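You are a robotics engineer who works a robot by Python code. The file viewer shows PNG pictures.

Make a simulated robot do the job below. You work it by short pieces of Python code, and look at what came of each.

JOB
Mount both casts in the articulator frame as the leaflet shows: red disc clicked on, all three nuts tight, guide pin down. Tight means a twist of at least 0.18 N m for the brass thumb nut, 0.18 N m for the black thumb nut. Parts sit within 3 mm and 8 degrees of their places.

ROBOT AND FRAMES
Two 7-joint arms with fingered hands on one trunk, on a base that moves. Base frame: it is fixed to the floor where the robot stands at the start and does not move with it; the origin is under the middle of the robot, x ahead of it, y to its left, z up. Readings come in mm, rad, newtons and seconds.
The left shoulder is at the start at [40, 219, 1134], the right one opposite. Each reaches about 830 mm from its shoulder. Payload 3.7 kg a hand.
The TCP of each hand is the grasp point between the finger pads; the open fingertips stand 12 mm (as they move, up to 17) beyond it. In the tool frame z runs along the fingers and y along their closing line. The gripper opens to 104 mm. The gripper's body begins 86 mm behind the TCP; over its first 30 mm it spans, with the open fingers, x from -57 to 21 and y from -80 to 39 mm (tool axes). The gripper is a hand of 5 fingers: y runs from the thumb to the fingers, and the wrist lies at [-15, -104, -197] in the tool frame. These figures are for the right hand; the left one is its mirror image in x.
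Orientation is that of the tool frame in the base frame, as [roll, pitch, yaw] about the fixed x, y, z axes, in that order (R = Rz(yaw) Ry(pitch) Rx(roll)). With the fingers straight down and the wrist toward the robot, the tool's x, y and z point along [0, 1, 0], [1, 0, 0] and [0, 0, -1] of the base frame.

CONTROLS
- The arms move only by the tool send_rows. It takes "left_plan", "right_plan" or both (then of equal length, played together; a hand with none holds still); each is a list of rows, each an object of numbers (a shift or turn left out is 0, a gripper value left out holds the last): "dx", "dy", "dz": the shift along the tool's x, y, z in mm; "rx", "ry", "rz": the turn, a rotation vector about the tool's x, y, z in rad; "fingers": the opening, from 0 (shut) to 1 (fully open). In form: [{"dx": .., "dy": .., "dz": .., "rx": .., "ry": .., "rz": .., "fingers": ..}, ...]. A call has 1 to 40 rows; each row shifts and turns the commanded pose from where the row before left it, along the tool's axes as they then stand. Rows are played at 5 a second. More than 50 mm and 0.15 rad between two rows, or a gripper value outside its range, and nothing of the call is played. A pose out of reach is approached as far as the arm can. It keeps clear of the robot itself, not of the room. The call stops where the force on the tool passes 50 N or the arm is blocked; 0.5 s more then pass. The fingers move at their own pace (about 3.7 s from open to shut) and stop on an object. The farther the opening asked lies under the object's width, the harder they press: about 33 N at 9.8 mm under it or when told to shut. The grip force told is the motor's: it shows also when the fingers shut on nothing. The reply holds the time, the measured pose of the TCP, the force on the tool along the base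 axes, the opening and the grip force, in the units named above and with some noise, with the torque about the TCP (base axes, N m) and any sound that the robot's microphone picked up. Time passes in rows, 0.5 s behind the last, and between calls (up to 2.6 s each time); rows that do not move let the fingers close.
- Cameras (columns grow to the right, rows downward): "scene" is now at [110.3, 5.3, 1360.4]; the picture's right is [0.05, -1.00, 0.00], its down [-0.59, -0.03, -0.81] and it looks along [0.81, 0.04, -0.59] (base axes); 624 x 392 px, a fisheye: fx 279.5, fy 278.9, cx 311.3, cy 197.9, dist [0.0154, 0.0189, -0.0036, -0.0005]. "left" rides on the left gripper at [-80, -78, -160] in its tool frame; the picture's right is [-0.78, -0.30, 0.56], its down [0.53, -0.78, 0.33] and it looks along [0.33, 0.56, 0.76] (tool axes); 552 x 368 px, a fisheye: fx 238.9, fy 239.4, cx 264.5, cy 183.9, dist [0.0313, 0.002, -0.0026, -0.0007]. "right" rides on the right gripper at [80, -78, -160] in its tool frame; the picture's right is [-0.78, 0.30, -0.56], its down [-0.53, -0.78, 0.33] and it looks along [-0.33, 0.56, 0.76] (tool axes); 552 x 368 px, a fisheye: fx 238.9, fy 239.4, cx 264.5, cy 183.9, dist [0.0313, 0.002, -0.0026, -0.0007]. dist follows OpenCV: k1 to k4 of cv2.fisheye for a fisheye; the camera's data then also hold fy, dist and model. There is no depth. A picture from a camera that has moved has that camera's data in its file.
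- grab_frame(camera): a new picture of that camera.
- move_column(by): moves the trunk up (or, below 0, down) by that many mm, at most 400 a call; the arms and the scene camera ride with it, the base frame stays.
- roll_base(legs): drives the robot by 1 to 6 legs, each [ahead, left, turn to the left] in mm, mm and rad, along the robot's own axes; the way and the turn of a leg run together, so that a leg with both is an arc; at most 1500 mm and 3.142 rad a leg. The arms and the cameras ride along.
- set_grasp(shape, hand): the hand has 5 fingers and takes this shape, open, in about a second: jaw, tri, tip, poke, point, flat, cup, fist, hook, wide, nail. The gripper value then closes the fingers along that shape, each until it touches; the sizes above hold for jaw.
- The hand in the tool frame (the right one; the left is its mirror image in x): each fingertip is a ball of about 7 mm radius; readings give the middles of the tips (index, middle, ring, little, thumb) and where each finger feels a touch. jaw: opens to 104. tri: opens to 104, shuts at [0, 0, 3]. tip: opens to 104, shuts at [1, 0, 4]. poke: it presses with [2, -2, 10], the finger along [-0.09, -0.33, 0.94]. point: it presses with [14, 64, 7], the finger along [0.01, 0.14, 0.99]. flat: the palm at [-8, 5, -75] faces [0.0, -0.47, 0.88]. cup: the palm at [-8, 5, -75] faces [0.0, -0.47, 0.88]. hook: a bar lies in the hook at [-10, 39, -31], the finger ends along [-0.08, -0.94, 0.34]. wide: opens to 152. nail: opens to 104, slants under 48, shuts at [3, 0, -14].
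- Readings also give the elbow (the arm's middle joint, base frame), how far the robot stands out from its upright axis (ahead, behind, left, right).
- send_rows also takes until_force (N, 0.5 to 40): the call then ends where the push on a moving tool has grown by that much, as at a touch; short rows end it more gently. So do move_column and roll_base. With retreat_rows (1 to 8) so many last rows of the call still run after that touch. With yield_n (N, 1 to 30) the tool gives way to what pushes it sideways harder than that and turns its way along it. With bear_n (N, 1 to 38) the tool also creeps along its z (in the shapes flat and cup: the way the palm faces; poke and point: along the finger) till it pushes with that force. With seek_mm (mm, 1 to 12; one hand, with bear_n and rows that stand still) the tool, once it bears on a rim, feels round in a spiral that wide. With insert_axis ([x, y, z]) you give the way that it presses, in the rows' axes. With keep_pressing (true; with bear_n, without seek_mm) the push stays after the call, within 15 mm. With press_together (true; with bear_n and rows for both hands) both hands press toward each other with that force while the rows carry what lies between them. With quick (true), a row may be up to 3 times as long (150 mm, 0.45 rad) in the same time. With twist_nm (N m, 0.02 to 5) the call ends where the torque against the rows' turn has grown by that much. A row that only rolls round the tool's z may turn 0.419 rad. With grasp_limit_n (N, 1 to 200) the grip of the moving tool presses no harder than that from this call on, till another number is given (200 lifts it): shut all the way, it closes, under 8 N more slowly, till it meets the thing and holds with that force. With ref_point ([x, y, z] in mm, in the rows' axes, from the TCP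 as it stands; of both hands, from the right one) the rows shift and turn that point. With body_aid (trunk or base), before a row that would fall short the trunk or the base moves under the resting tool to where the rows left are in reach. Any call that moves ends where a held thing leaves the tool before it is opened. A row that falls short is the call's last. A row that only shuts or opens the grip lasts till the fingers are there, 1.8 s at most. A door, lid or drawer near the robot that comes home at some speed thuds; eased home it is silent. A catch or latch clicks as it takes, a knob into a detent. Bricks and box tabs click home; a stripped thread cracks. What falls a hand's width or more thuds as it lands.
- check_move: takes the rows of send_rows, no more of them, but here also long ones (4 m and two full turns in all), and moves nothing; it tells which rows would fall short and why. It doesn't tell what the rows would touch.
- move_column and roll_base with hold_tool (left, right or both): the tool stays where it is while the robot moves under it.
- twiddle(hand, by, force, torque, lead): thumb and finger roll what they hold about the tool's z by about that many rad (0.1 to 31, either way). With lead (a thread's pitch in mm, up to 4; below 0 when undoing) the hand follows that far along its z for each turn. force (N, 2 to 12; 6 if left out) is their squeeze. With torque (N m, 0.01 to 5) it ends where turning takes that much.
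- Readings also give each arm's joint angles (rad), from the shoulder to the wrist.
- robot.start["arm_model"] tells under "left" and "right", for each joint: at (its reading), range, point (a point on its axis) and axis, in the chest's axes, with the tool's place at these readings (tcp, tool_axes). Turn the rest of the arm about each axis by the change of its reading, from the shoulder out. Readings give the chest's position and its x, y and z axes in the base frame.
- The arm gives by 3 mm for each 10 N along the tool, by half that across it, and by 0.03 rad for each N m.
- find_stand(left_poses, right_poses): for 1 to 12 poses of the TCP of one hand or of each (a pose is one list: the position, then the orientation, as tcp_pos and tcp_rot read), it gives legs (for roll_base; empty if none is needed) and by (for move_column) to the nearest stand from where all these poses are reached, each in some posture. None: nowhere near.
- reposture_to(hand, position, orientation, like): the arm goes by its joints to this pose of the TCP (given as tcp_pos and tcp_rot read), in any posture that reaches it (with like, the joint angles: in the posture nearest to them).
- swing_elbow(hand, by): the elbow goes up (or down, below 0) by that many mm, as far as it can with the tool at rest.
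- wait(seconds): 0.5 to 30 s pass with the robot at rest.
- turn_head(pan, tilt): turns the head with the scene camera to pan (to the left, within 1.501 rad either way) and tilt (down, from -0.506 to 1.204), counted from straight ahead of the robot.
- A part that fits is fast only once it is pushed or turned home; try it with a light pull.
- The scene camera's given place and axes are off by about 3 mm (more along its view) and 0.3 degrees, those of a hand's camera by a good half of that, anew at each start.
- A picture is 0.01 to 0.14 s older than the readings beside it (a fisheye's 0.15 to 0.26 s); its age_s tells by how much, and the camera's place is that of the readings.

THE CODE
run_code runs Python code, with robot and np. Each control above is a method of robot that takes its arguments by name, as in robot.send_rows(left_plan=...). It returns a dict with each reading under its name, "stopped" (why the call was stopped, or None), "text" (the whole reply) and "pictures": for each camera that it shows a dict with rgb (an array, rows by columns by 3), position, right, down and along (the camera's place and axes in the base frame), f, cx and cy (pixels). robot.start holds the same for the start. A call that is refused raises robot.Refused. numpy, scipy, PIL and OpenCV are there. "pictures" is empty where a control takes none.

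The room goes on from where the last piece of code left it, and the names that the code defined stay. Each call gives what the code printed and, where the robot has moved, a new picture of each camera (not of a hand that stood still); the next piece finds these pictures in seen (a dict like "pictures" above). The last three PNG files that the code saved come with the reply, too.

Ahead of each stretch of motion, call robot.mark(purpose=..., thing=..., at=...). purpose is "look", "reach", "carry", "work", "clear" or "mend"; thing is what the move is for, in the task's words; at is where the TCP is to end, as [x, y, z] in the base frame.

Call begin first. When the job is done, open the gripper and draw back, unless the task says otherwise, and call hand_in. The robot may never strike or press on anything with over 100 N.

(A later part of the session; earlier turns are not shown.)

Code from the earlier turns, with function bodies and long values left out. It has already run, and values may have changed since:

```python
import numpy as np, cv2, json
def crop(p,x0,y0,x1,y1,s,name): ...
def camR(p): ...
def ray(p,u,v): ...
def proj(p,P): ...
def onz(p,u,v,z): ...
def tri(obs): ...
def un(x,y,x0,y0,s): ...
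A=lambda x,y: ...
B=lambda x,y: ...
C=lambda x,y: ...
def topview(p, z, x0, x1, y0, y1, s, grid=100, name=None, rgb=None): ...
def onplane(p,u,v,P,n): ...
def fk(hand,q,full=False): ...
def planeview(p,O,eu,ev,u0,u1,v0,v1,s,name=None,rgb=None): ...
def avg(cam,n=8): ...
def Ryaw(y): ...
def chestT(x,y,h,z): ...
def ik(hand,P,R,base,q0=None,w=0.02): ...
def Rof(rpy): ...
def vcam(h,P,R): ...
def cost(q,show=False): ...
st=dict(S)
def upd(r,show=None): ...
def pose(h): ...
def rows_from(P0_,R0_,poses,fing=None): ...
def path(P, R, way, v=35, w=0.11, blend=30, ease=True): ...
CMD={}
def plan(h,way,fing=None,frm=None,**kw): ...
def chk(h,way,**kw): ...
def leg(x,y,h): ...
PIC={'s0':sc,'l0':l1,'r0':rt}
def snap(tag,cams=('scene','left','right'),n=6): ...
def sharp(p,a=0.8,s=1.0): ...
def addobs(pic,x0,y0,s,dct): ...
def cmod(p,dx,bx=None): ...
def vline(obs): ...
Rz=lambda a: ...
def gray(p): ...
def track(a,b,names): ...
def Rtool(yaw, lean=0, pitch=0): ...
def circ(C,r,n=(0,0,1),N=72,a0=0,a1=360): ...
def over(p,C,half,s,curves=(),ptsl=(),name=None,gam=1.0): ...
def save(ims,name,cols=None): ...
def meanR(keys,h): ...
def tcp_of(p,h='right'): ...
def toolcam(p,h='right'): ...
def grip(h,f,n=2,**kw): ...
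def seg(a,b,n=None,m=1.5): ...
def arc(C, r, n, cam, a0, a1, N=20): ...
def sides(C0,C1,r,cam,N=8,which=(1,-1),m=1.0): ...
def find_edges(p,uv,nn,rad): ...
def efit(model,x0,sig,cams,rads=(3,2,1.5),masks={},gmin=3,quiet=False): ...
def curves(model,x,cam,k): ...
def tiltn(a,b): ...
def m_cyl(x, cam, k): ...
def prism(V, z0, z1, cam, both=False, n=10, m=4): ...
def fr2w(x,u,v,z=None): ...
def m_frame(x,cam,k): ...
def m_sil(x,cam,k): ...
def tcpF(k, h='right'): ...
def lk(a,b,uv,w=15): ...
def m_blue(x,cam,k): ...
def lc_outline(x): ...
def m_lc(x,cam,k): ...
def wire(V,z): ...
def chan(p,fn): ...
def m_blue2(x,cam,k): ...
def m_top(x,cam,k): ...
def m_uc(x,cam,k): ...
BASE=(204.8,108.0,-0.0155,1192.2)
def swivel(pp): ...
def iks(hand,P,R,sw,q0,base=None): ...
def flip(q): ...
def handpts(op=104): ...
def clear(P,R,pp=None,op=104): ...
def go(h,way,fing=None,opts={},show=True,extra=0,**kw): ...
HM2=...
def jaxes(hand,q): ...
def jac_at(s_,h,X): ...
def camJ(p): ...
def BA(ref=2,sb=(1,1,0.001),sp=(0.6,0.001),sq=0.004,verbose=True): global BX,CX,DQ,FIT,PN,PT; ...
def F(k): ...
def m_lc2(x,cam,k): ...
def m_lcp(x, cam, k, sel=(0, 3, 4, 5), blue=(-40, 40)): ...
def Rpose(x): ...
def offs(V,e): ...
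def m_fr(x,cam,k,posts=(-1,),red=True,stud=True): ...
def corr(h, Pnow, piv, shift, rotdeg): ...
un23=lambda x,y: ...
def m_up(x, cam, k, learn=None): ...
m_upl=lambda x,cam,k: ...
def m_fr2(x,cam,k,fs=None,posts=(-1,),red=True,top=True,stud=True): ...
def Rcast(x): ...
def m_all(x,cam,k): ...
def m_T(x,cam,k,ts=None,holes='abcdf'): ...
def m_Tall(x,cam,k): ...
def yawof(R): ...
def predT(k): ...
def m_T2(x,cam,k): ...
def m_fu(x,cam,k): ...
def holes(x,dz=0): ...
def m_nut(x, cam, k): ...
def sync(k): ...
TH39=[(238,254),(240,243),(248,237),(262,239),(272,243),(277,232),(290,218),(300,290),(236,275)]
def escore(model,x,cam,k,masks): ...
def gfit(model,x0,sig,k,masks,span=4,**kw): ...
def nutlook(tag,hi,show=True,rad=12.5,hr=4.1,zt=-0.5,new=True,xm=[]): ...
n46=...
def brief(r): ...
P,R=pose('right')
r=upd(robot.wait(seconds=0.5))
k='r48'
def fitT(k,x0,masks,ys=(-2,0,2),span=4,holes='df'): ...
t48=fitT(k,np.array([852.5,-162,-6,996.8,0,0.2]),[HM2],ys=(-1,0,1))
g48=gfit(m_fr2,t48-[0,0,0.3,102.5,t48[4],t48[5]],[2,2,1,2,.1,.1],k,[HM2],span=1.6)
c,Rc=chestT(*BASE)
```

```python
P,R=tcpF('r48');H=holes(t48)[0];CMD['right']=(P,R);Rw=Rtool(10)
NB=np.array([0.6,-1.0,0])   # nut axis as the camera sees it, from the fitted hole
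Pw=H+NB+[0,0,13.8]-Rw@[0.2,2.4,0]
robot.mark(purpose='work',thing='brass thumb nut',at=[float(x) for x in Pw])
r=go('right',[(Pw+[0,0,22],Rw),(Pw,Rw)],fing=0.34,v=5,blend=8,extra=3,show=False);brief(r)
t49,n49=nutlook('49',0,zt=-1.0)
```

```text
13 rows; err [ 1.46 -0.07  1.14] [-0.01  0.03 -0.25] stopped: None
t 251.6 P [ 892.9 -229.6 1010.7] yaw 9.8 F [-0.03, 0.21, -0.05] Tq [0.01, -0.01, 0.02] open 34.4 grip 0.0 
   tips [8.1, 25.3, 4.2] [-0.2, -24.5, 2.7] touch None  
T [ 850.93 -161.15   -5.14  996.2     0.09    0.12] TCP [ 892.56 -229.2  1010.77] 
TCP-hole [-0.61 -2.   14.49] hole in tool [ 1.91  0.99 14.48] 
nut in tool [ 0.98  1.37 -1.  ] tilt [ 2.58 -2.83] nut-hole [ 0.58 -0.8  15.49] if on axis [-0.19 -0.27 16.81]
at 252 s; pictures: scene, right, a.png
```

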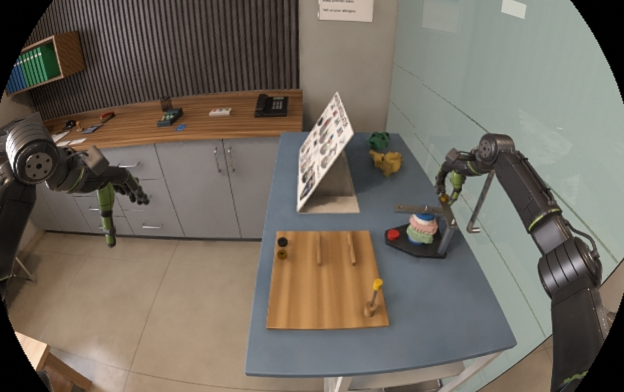

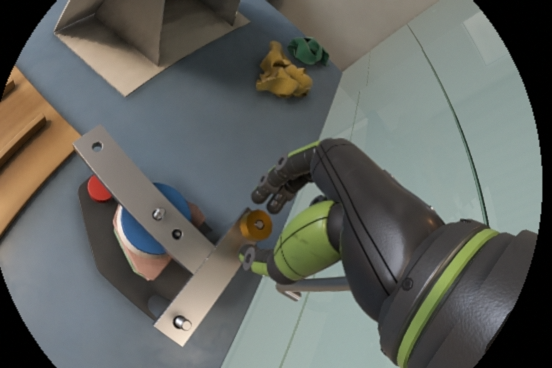

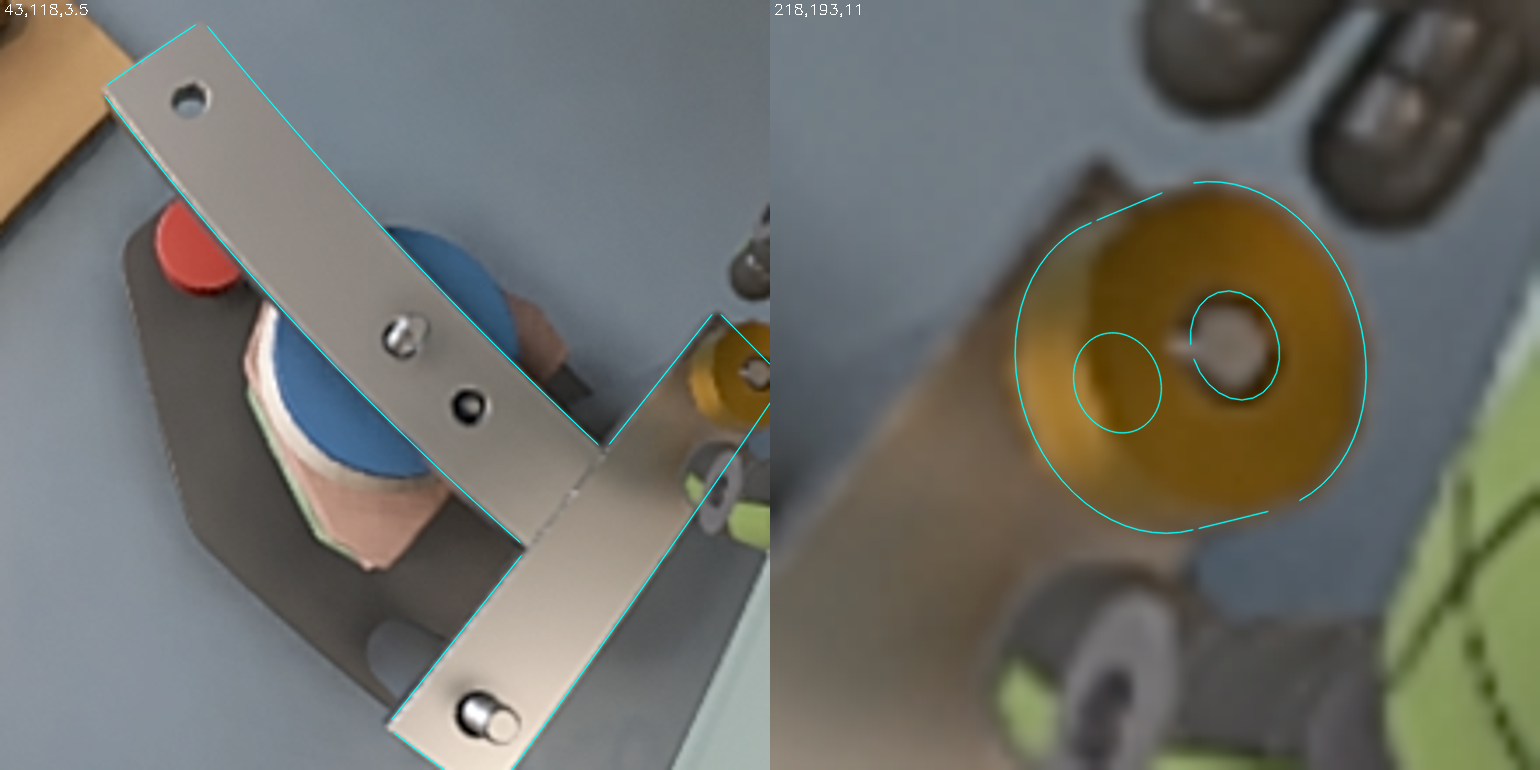

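```python
def brief(r):
    P,R=pose('right');ft=r['right_fingertips']
    print('t',r['time'],'P',P,'yaw',round(np.degrees(r['right_tcp_rot'][2])-90,1),'F',r.get('right_mean force',r['right_wrist_force']),'Tq',r['right_torque'],'open',r['right_opening'],'grip',r['right_grasp_force'],'\n   tips',ft[0],ft[1],ft[4],'touch',[t for t in (r.get('right_touch') or []) if t],r['stopped'] or '')
    for l in r['text'].split('\n'):
        if not l.startswith(('time','left_','right_','trunk','robot x','stands','chest','head pan','right joints','stopped')): print('   ',l)
    return r
r=brief(upd(robot.send_rows(right_plan=[{'dx':0.8,'dy':-0.7,'dz':0.7},{'fingers':0.12},{},{},{}],grasp_limit_n=18)))
r=brief(upd(robot.wait(seconds=0.5)))
t50,n50=nutlook('50',0,zt=-1.7)
```

```text
t 253.6 P [ 891.6 -226.8 1010.5] yaw 9.8 F [0.49, 0.68, -0.01] Tq [0.0, -0.02, -0.01] open 18.1 grip 13.2 
   tips [8.6, 15.2, 3.2] [-8.9, 16.0, 2.6] [-0.1, -17.4, 3.7] touch [[6.7, 10.6, 3.8], [-7.7, 10.8, 2.9], [0.4, -10.9, 3.2]] 
t 254.1 P [ 891.7 -227.1 1010.4] yaw 9.8 F [-0.1, 1.22, 0.14] Tq [0.02, 0.0, -0.03] open 18.7 grip 13.5 
   tips [8.8, 14.5, 4.0] [-9.2, 15.5, 2.5] [-0.1, -17.4, 3.7] touch [[7.4, 11.1, 4.3], [-7.5, 11.3, 3.5], [0.2, -12.0, 2.8]] 
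T [ 851.46 -161.66   -5.14  996.74    0.1     0.06] TCP [ 892.41 -228.93 1010.53] 
TCP-hole [-1.3  -1.22 13.79] hole in tool [ 1.    1.51 13.79] 
nut in tool [ 0.22  2.37 -1.7 ] tilt [ 3.9  -1.54] nut-hole [ 1.01 -0.59 15.49] if on axis [ 0.05  0.07 17.11]
at 254 s; pictures: scene, right, a.png
```

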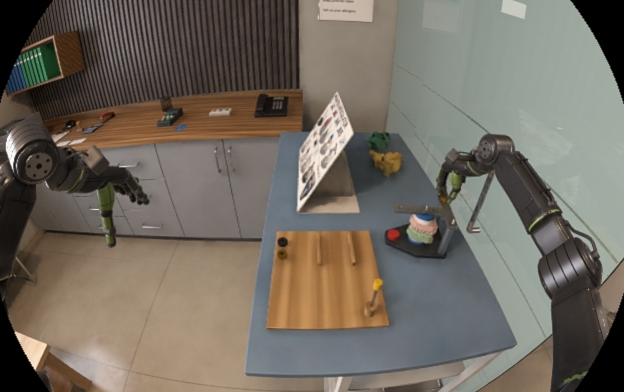

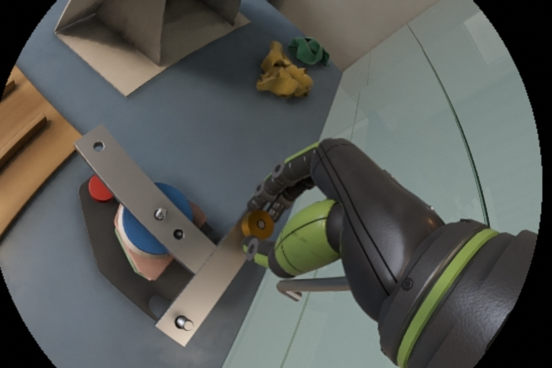

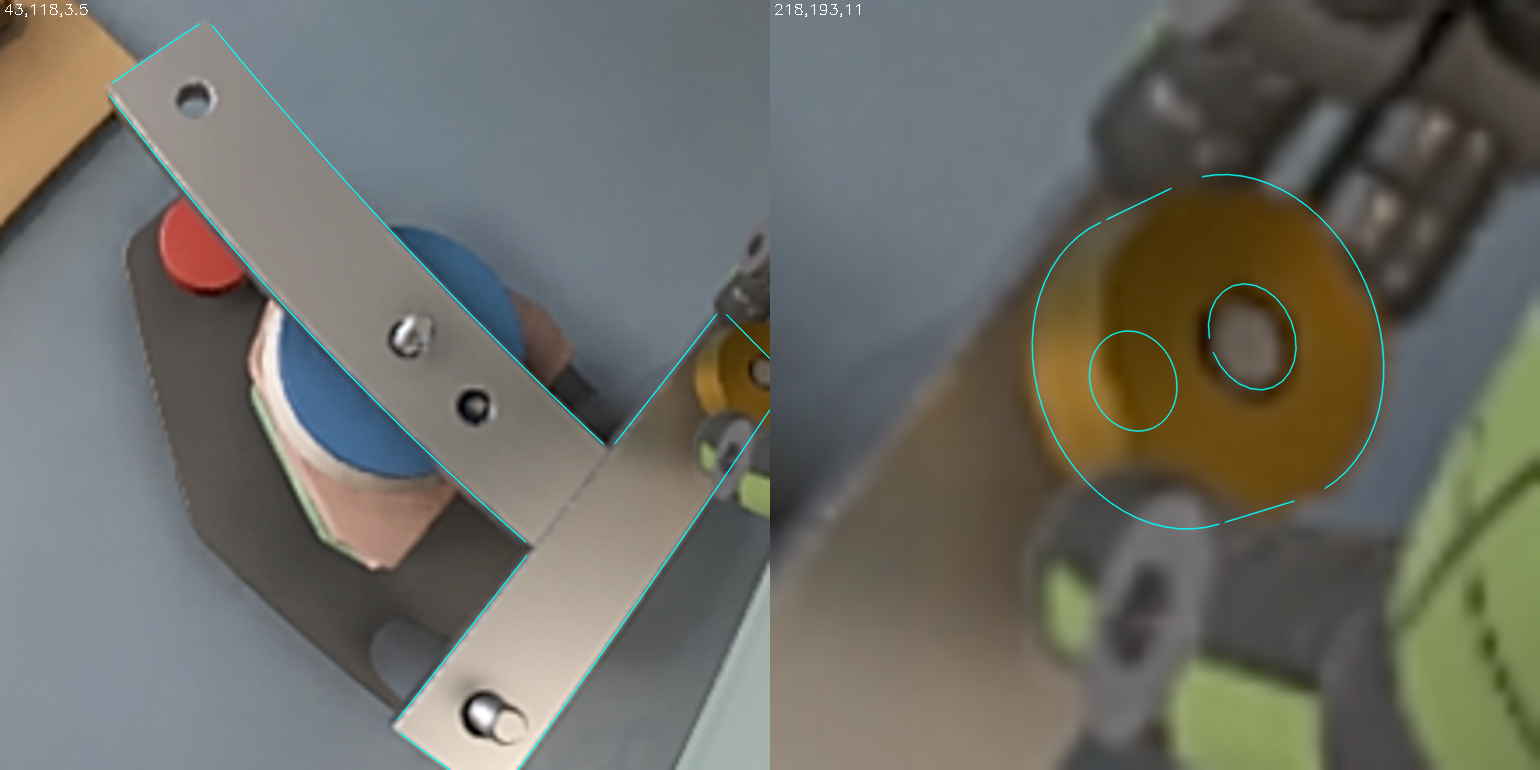

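```python
def nutphase(k,n,N=12,a0=95,a1=265):
    cam=F(k);X,T=arc(n[:3],n[3],(0,0,1),cam,a0,a1,70);X2,T2=arc(n[:3],n[3],(0,0,1),cam,-80,80,60);X=np.vstack([X,X2]);T=np.vstack([T,T2])
    uv=proj(cam,X);t=proj(cam,X+.1*T)-uv;t/=np.linalg.norm(t,axis=1)[:,None];e,g=find_edges(cam,uv,np.stack([-t[:,1],t[:,0]],1),1.8)
    Y=np.array([onz(cam,a,b,n[2]) for a,b in e])-n[:3];a=np.arctan2(Y[:,1],Y[:,0]);rr=np.hypot(Y[:,0],Y[:,1]);w=np.clip(g/8,0,1)*np.array([cv2.pointPolygonTest(np.array(TH39,np.float32),(float(p_),float(q_)),False)<0 for p_,q_ in uv])
    s_=np.arange(len(a))<70;M=np.stack([f*m_ for m_ in(s_,~s_) for f in(np.ones_like(a),np.cos(a),np.sin(a))]+[np.cos(N*a),np.sin(N*a)],1);ww=w.copy()
    for _ in range(5):
        c_=np.linalg.lstsq(M*ww[:,None],rr*ww,rcond=None)[0];ww=w/np.sqrt(1+((M@c_-rr)/0.2)**2)
    return round(float(np.degrees(np.arctan2(c_[-1],c_[-2]))/N),1),round(float(np.hypot(*c_[-2:])),2)
def turn(a,n,tw=0.3,ref=(0,0.8,0),dz=0):
    r=brief(upd(robot.send_rows(right_plan=[{'rz':a/n,'dz':dz/n}]*n+[{},{}],twist_nm=tw,ref_point=list(ref))));return r
def tq(n=3):
    rs=[upd(robot.wait(seconds=0.5)) for _ in range(n)];T=np.array([r['right_torque'] for r in rs]);print('Tz',T[:,2],'mean',T[:,2].mean().round(3),'F',np.mean([r['right_mean force'] for r in rs],0));return T[:,2].mean()
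print([nutphase(k,n) for k,n in(('r46',n46),('r49',n49),('r50',n50))])
for i in range(3):
    r=turn(0.15,3)
    if r['stopped'] or np.hypot(*r.get('right_mean force',r['right_wrist_force'])[:2])>3.5 or r['right_torque'][2]>0.22: break
tq(2)
t51,n51=nutlook('51',0,zt=-1.7);print(nutphase('r51',n51))
```

```text
[(-12.1, 0.12), (8.2, 0.15), (10.6, 0.14)]
t 255.6 P [ 892.  -226.5 1010.5] yaw 1.2 F [2.55, 2.02, 0.18] Tq [-0.02, -0.03, 0.11] open 17.8 grip 17.3 
   tips [7.7, 13.8, 4.5] [-9.6, 16.3, 4.5] [-0.8, -16.5, 3.0] touch [[5.5, 10.5, 3.7], [-8.2, 12.1, 3.1], [-1.7, -10.9, 3.1]] 
t 256.6 P [ 892.2 -226.1 1009.9] yaw -7.0 F [2.88, 2.96, -0.05] Tq [-0.03, -0.03, 0.17] open 17.8 grip 18.3 
   tips [7.8, 14.1, 2.7] [-9.0, 16.9, 3.9] [-0.9, -16.1, 1.7] touch [[5.9, 10.5, 3.2], [-9.3, 13.2, 3.9], [-1.7, -11.1, 2.9]] 
Tz [0.16 0.13] mean 0.145 F [ 2.38  2.83 -0.27]
T [ 851.29 -161.59   -5.42  996.22    0.12    0.07] TCP [ 891.91 -225.92 1010.14] 
TCP-hole [-1.31  1.92 13.93] hole in tool [-1.79  1.51 13.93] 
nut in tool [-1.5   2.59 -1.7 ] tilt [3.63 2.33] nut-hole [ 1.07  0.12 15.63] if on axis [ 0.72  0.57 16.42]
(3.4, 0.07)
at 258 s; pictures: scene, right, a.png
```

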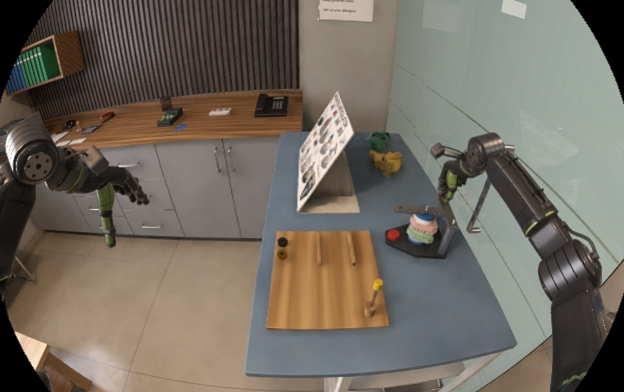

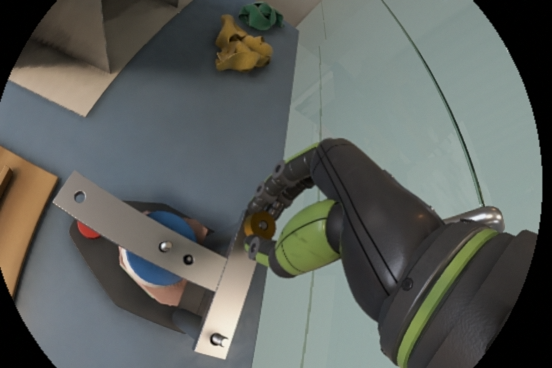

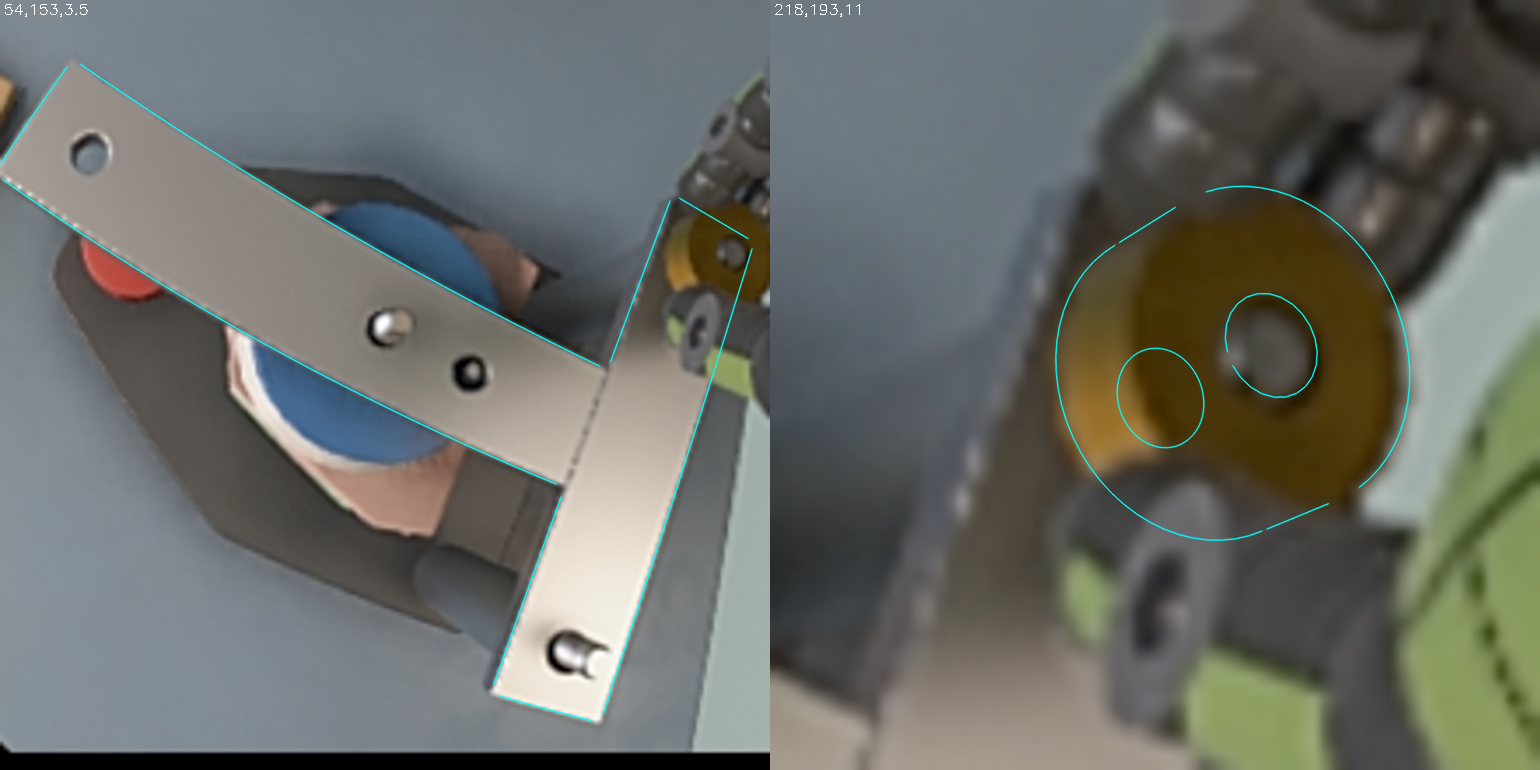

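```python
r=brief(upd(robot.send_rows(right_plan=[{'dy':1.2,'dx':0.3,'fingers':0.07},{},{},{}],grasp_limit_n=28)))
for i in range(3):
    Fm=r.get('right_mean force',r['right_wrist_force'])
    if r['stopped'] or np.hypot(*Fm[:2])>4.5 or r['right_torque'][2]>0.24: break
    r=turn(0.08,2)
tq(2)
t52,n52=nutlook('52',0,zt=-1.7);print(nutphase('r52',n52))
```

```text
t 258.5 P [ 892.5 -225.8 1009.6] yaw -7.0 F [0.17, 3.4, 0.11] Tq [0.03, 0.02, 0.18] open 16.0 grip 28.1 
   tips [7.4, 12.6, 2.9] [-9.3, 15.5, 3.8] [0.1, -15.3, 2.4] touch [[5.6, 10.7, 2.7], [-8.9, 12.1, 4.1], [-0.8, -10.5, 2.4]] 
t 259.4 P [ 891.6 -225.8 1009.5] yaw -11.3 F [0.69, 2.93, 0.38] Tq [-0.01, -0.05, 0.19] open 15.7 grip 27.8 
   tips [7.4, 12.6, 2.9] [-9.5, 16.9, 4.5] [-1.0, -15.2, 2.1] touch [[5.1, 9.9, 3.1], [-9.4, 13.3, 4.3], [-0.1, -10.9, 2.0]] 
t 260.3 P [ 891.5 -225.8 1009.5] yaw -15.9 F [1.07, 3.89, 0.1] Tq [0.03, 0.01, 0.19] open 15.7 grip 27.8 
   tips [7.4, 12.6, 2.9] [-10.6, 17.6, 4.2] [-1.0, -15.2, 2.1] touch [[4.6, 10.2, 2.0], [-7.3, 14.3, 4.2], [-1.1, -10.2, 2.6]] 
t 261.2 P [ 891.3 -226.  1009.5] yaw -20.4 F [1.17, 4.34, -0.5] Tq [0.01, 0.0, 0.19] open 15.6 grip 27.8 
   tips [8.0, 12.3, 3.3] [-10.6, 17.6, 4.2] [-3.2, -15.3, 3.2] touch [[4.2, 9.9, 2.7], [-6.9, 13.3, 4.3], [-1.8, -9.9, 2.4]] 
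Tz [0.22 0.17] mean 0.195 F [ 1.27  3.55 -0.23]
T [ 851.86 -161.57   -5.72  996.67    0.15    0.39] TCP [ 892.52 -225.   1010.31] 
TCP-hole [-0.93  3.04 13.3 ] hole in tool [-2.57  1.89 13.29] 
nut in tool [-2.34  2.93 -1.7 ] tilt [6.45 2.81] nut-hole [ 1.   -0.17 15.  ] if on axis [ 0.76  0.35 15.79]
(12.2, 0.05)
at 262 s; pictures: scene, right, a.png
```

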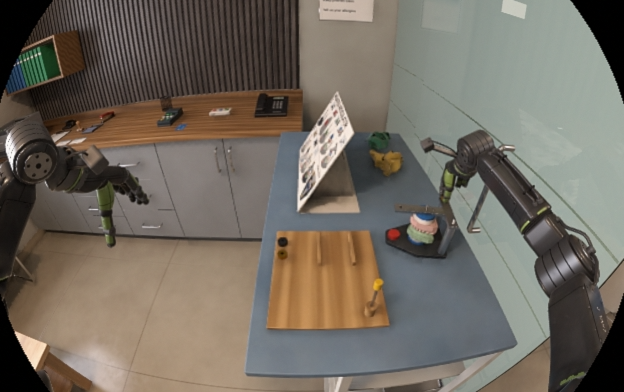

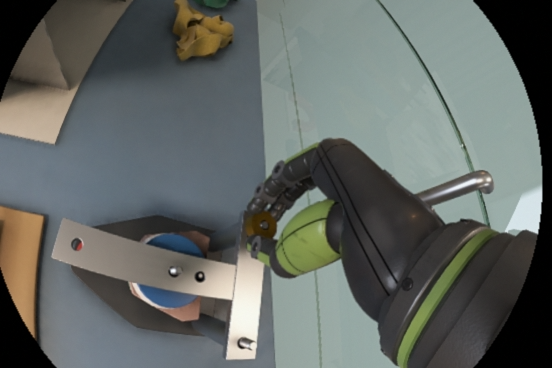

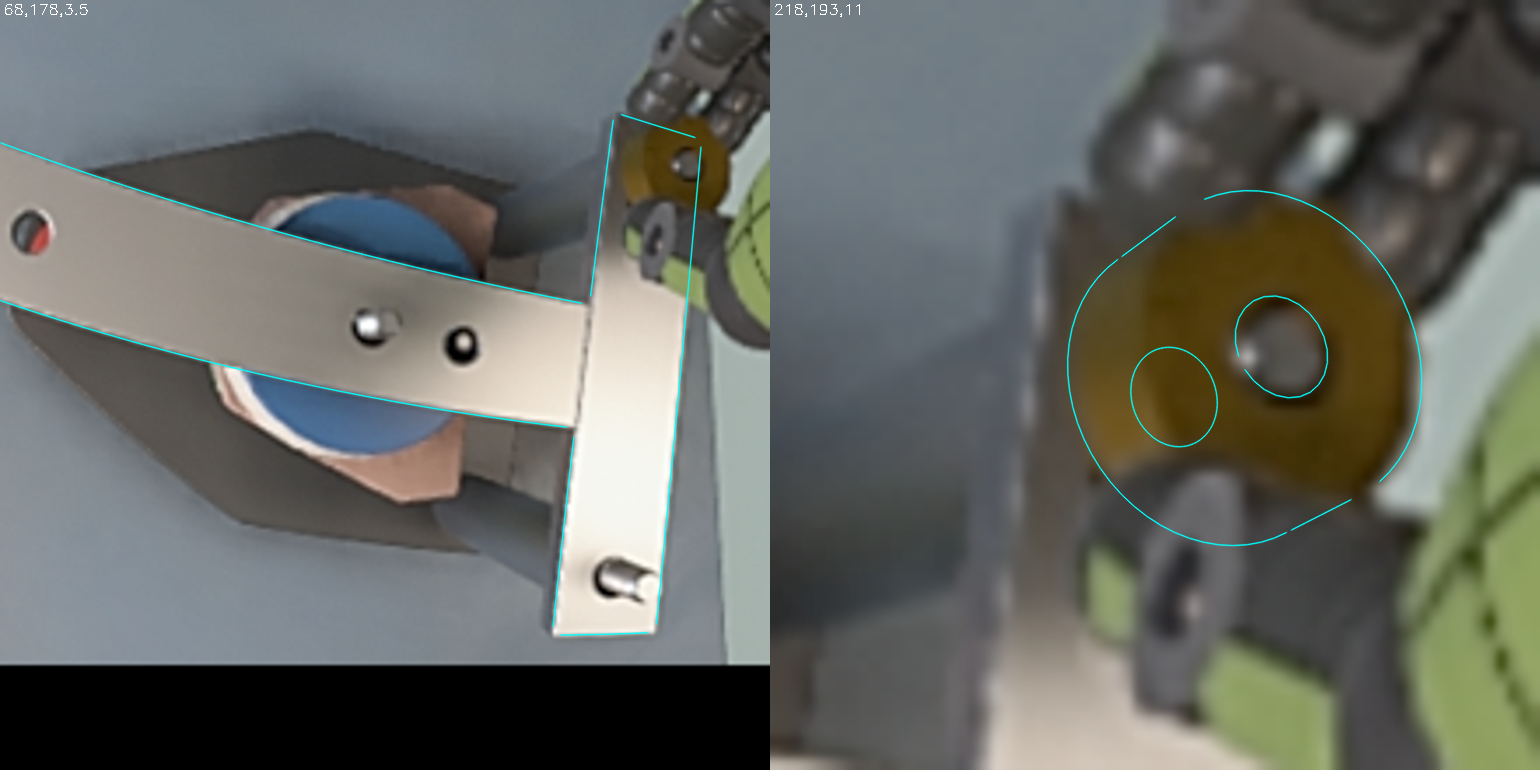

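```python
def nutview(k,C_,s=11,w=17,gain=True):
    cam=F(k);im=planeview(cam,np.array(C_),np.array([0,-1.,0]),np.array([1.,0,0]),-w,w,-w,w,s,rgb=cam['rgbf'].astype(np.float32))
    g=im[...,0]-im[...,2];g=(g-g.min())/(g.max()-g.min());l=im.mean(2);l=np.clip((l-np.percentile(l,1))/(np.percentile(l,75)-np.percentile(l,1)),0,1)
    return (np.clip(im/255,0,1)**0.6*255).astype(np.uint8),np.repeat((g*255).astype(np.uint8)[...,None],3,2),np.repeat((l*255).astype(np.uint8)[...,None],3,2)
V=[nutview(k,n[:3]) for k,n in(('r49',n49),('r50',n50),('r51',n51),('r52',n52))]
save([v[i] for i in range(3) for v in V],'a.png',4)
```

```text
at 262 s; pictures: a.png
```

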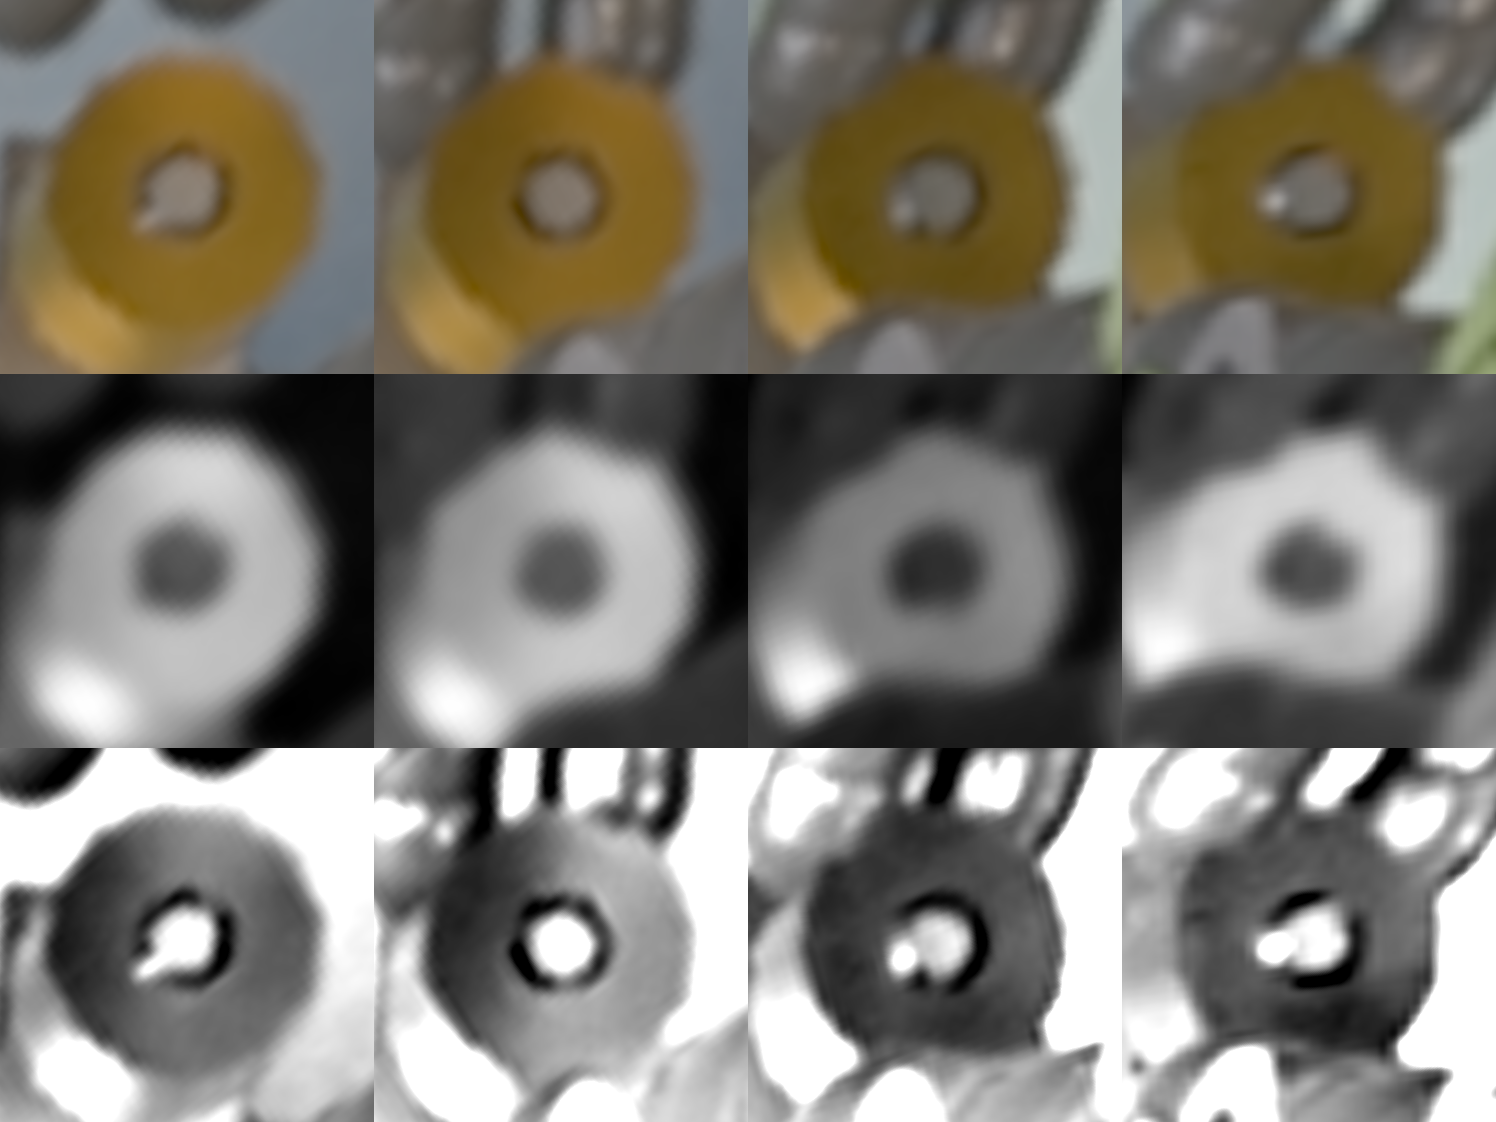

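```python
r=brief(upd(robot.send_rows(right_plan=[{'fingers':0.04},{},{}],grasp_limit_n=34)))
for i in range(3):
    Fm=r.get('right_mean force',r['right_wrist_force'])
    if r['stopped'] or np.hypot(*Fm[:2])>5.5 or r['right_torque'][2]>0.27: break
    r=turn(0.09,2)
tq(3)
t53,n53=nutlook('53',0,zt=-1.7)
V=[nutview(k,n[:3]) for k,n in(('r51',n51),('r52',n52),('r53',n53))]
save([v[i] for i in (0,2) for v in V],'b.png',3)
```

```text
t 263.3 P [ 891.4 -224.9 1008.7] yaw -20.5 F [0.33, 1.57, 0.09] Tq [0.03, -0.01, 0.15] open 13.7 grip 30.2 
   tips [11.1, 4.9, 0.2] [-2.5, 17.3, 3.3] [-1.5, -13.7, 2.3] touch [[7.4, 5.5, 0.2], [-3.3, 14.8, 4.0], [-1.0, -10.0, 2.1]] 
t 264.5 P [ 894.5 -230.6 1012.7] yaw -23.8 F [4.7, -2.9, -0.8] Tq [0.03, -0.03, 0.03] open 4.1 grip 0.1 
   tips [9.8, 5.4, 2.8] [-9.6, 10.2, 4.6] [0.8, 10.6, -6.1] touch [[-7.5, 9.8, 2.6]] stopped in row 2 (right hand): the held thing left the tool; the commanded pose is now the measured one
Tz [0.04 0.04 0.03] mean 0.037 F [ 7.83 -1.68  4.73]
T [ 854.6  -161.68   -5.72  997.71   -0.02    0.23] TCP [ 894.74 -228.07 1012.88] 
TCP-hole [-1.43  0.09 14.89] hole in tool [ 0.46  1.26 14.9 ] 
nut in tool [-2.35  5.71 -1.68] tilt [0.33 1.52] nut-hole [ 2.83 -4.37 16.6 ] if on axis [ 0.87  0.36 23.43]
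at 266 s; pictures: scene, right, a.png, b.png
```

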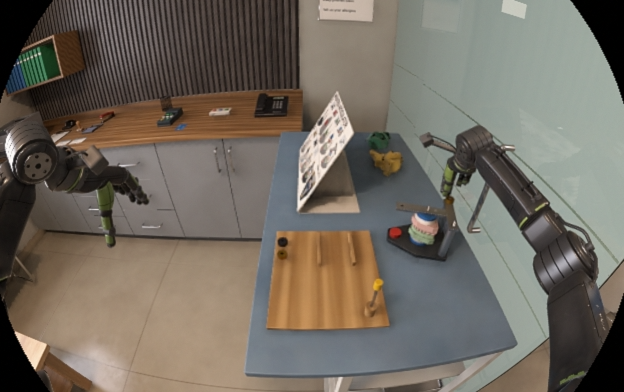

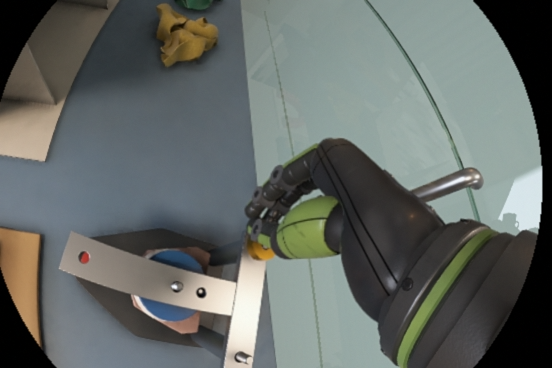

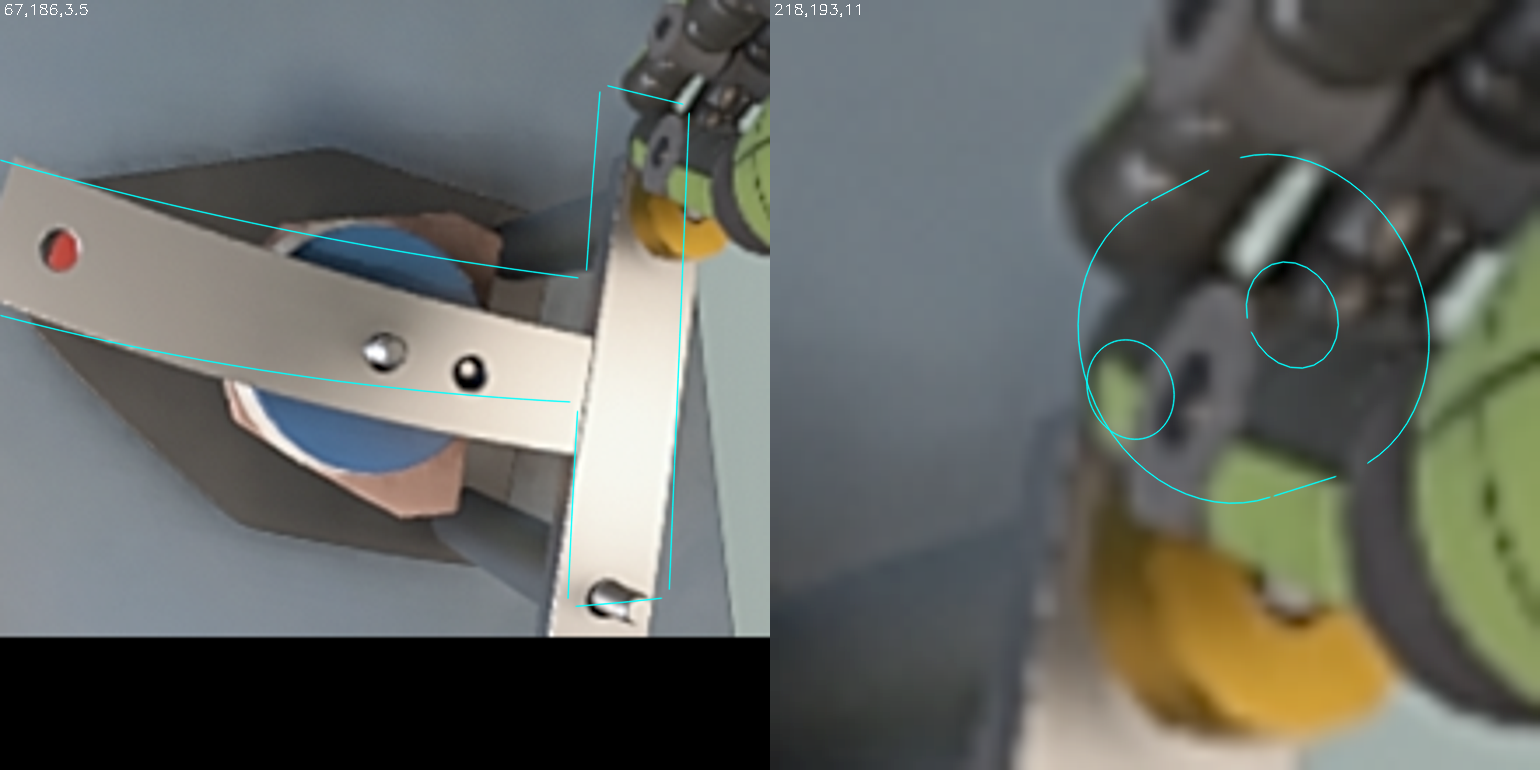

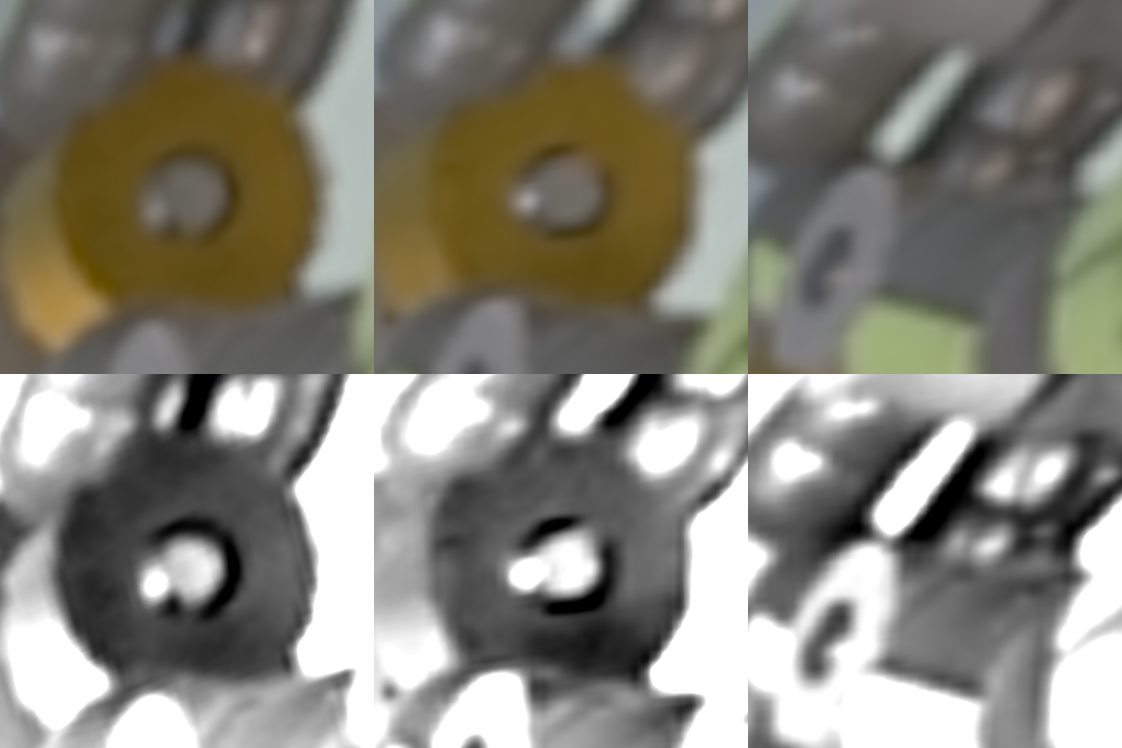

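```python
import inspect
snap('54',('right','scene'))
for k,v in st.items():
    if k not in('text','pictures'): print(k,v)
crop(sharp(PIC['r54']),0,0,552,368,2.5,'a.png')
crop(sharp(PIC['s54']),0,0,624,392,2.2,'b.png')
print(tcpF('r54'),pose('right'))
```

```text
stopped None
time 266.0
left_tcp_pos [625.0, 458.4, 1131.4]
left_tcp_rot [-3.141, 0.002, 1.555]
left_wrist_force [0.4, 0.2, 0.5]
left_torque [0.01, 0.01, 0.01]
left_opening 103.8
left_grasp_force 0.1
left_shape jaw
left_fingertips [[-6.0, 58.0, 3.5], [10.8, 58.4, 3.8], [27.8, 60.0, 0.3], [44.3, 57.0, -19.0], [1.0, -58.7, 1.8]]
left_joint angles [0.925, 1.269, -0.283, 2.103, 1.323, -1.723, 0.599]
left_elbow [342.4, 625.6, 1149.3]
right_tcp_pos [894.1, -227.6, 1013.6]
right_tcp_rot [3.133, -0.006, 1.154]
right_wrist_force [2.3, 0.0, 0.3]
right_torque [-0.02, -0.06, 0.03]
right_opening 0.6
right_grasp_force 0.1
right_shape tri
right_fingertips [[9.8, 10.2, 3.8], [-9.4, 10.9, 5.2], [-25.6, -6.6, -54.4], [-36.4, -8.4, -61.6], [0.6, -23.8, 6.8]]
right_joint angles [1.395, 0.576, -1.101, 0.995, 0.798, -1.304, 0.757]
right_elbow [507.9, -276.1, 1151.2]
trunk travel left (down, up) [-430.0, 42.0]
robot x, y, heading [204.3, 106.8, -0.013]
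stands out [743.0, 322.0, 597.0, 449.0]
chest position [205.6, 107.8, 1191.9]
chest axes [[0.9999, -0.0162, -0.0032], [0.0162, 0.9999, -0.001], [0.0032, 0.0009, 1.0]]
head pan, tilt [0.054, 0.63]
arm_model {'left': {'at': [1.4762, 0.77685, -0.62919, 1.77675, 1.10916, -1.99247, 0.65258], 'range': [[-1.15192, 2.96706], [-0.40143, 2.56563], [-2.56563, 2.56563], [0.03491, 2.51327], [-2.86234, 2.86234], [-2.00713, 2.00713], [-3.00197, 3.00197]], 'point': [[37.5, 150.2, 0.7], [37.5, 218.7, 0.8], [105.1, 285.4, -5.5], [272.5, 432.7, -4.7], [319.3, 392.7, 68.8], [385.0, 282.3, 220.9], [418.2, 282.4, 177.1]], 'axis': [[0.0, -1.0, -0.0004], [0.0922, -0.0004, 0.9957], [-0.7101, -0.7011, 0.0655], [0.5101, -0.5763, -0.6385], [-0.3299, 0.5544, -0.7641], [-0.4839, -0.7943, -0.3674], [-0.6045, -0.0001, 0.7966]], 'slides': [False, False, False, False, False, False, False], 'tcp': [490.1, 267.4, 24.0], 'tool_axes': [[0.0003, 1.0, 0.0004], [1.0, -0.0003, 0.0034], [0.0034, 0.0004, -1.0]]}, 'right': {'at': [1.73137, 0.66096, -0.93689, 1.90398, -1.85022, 1.97903, -2.07886], 'range': [[-1.15192, 2.96706], [-0.40143, 2.56563], [-2.56563, 2.56563], [0.03491, 2.51327], [-2.86234, 2.86234], [-2.00713, 2.00713], [-3.00197, 3.00197]], 'point': [[37.5, -151.1, 0.6], [37.5, -219.6, 0.6], [111.7, -278.0, 12.7], [292.5, -401.6, 54.4], [320.6, -333.9, 116.1], [343.7, -174.3, 232.9], [376.9, -174.3, 189.1]], 'axis': [[0.0, -1.0, -0.0004], [0.1621, 0.0004, -0.9868], [0.779, -0.6139, 0.1277], [-0.4893, -0.4678, 0.736], [0.1158, 0.8016, 0.5865], [-0.6959, 0.4868, -0.528], [0.6045, 0.0002, -0.7966]], 'slides': [False, False, False, False, False, False, False], 'tcp': [448.8, -159.3, 36.0], 'tool_axes': [[0.0001, 1.0, 0.0003], [1.0, -0.0001, 0.0034], [0.0034, 0.0003, -1.0]]}}
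left joints allow a turn about the tool's z of [2.967, -2.618]
right joints allow a turn about the tool's z of [0.873, -1.047]
right_touch [None, [-9.0, 6.3, 5.4], None, None, None]
left_mean force [-0.28, 0.36, -0.03]
right_mean force [9.62, -1.36, 7.5]
stopped in row 13 (right hand) the force on the tool changed by as much as was asked; the commanded pose now lies on the row's line, as far along as the tool got
heard snap
right hand out of reach, approached as far as the arm can row 7 (row 7: joint 7 at its end (1 is at the shoulder); short by 15.0 mm and 0.105 rad)
stopped in row 16 (right hand) the force on the tool changed by as much as was asked; the commanded pose now lies on the row's line, as far along as the tool got
stopped in row 6 (right hand) the force on the tool changed by as much as was asked; the commanded pose now lies on the row's line, as far along as the tool got
stopped in row 5 (right hand) the held thing left the tool; the commanded pose is now the measured one
fingers rolled 15.376
strokes 22
stopped in row 2 (right hand) the held thing left the tool; the commanded pose is now the measured one
(array([ 894.74, -228.07, 1012.88]), array([[ 0.4 ,  0.91,  0.01],
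       [ 0.91, -0.4 , -0.  ],
       [ 0.  ,  0.01, -1.  ]])) (array([ 894.1, -227.6, 1013.6]), array([[ 0.4 ,  0.91,  0.01],
       [ 0.91, -0.4 ,  0.  ],
       [ 0.01,  0.01, -1.  ]]))
at 266 s; pictures: a.png, b.png
```

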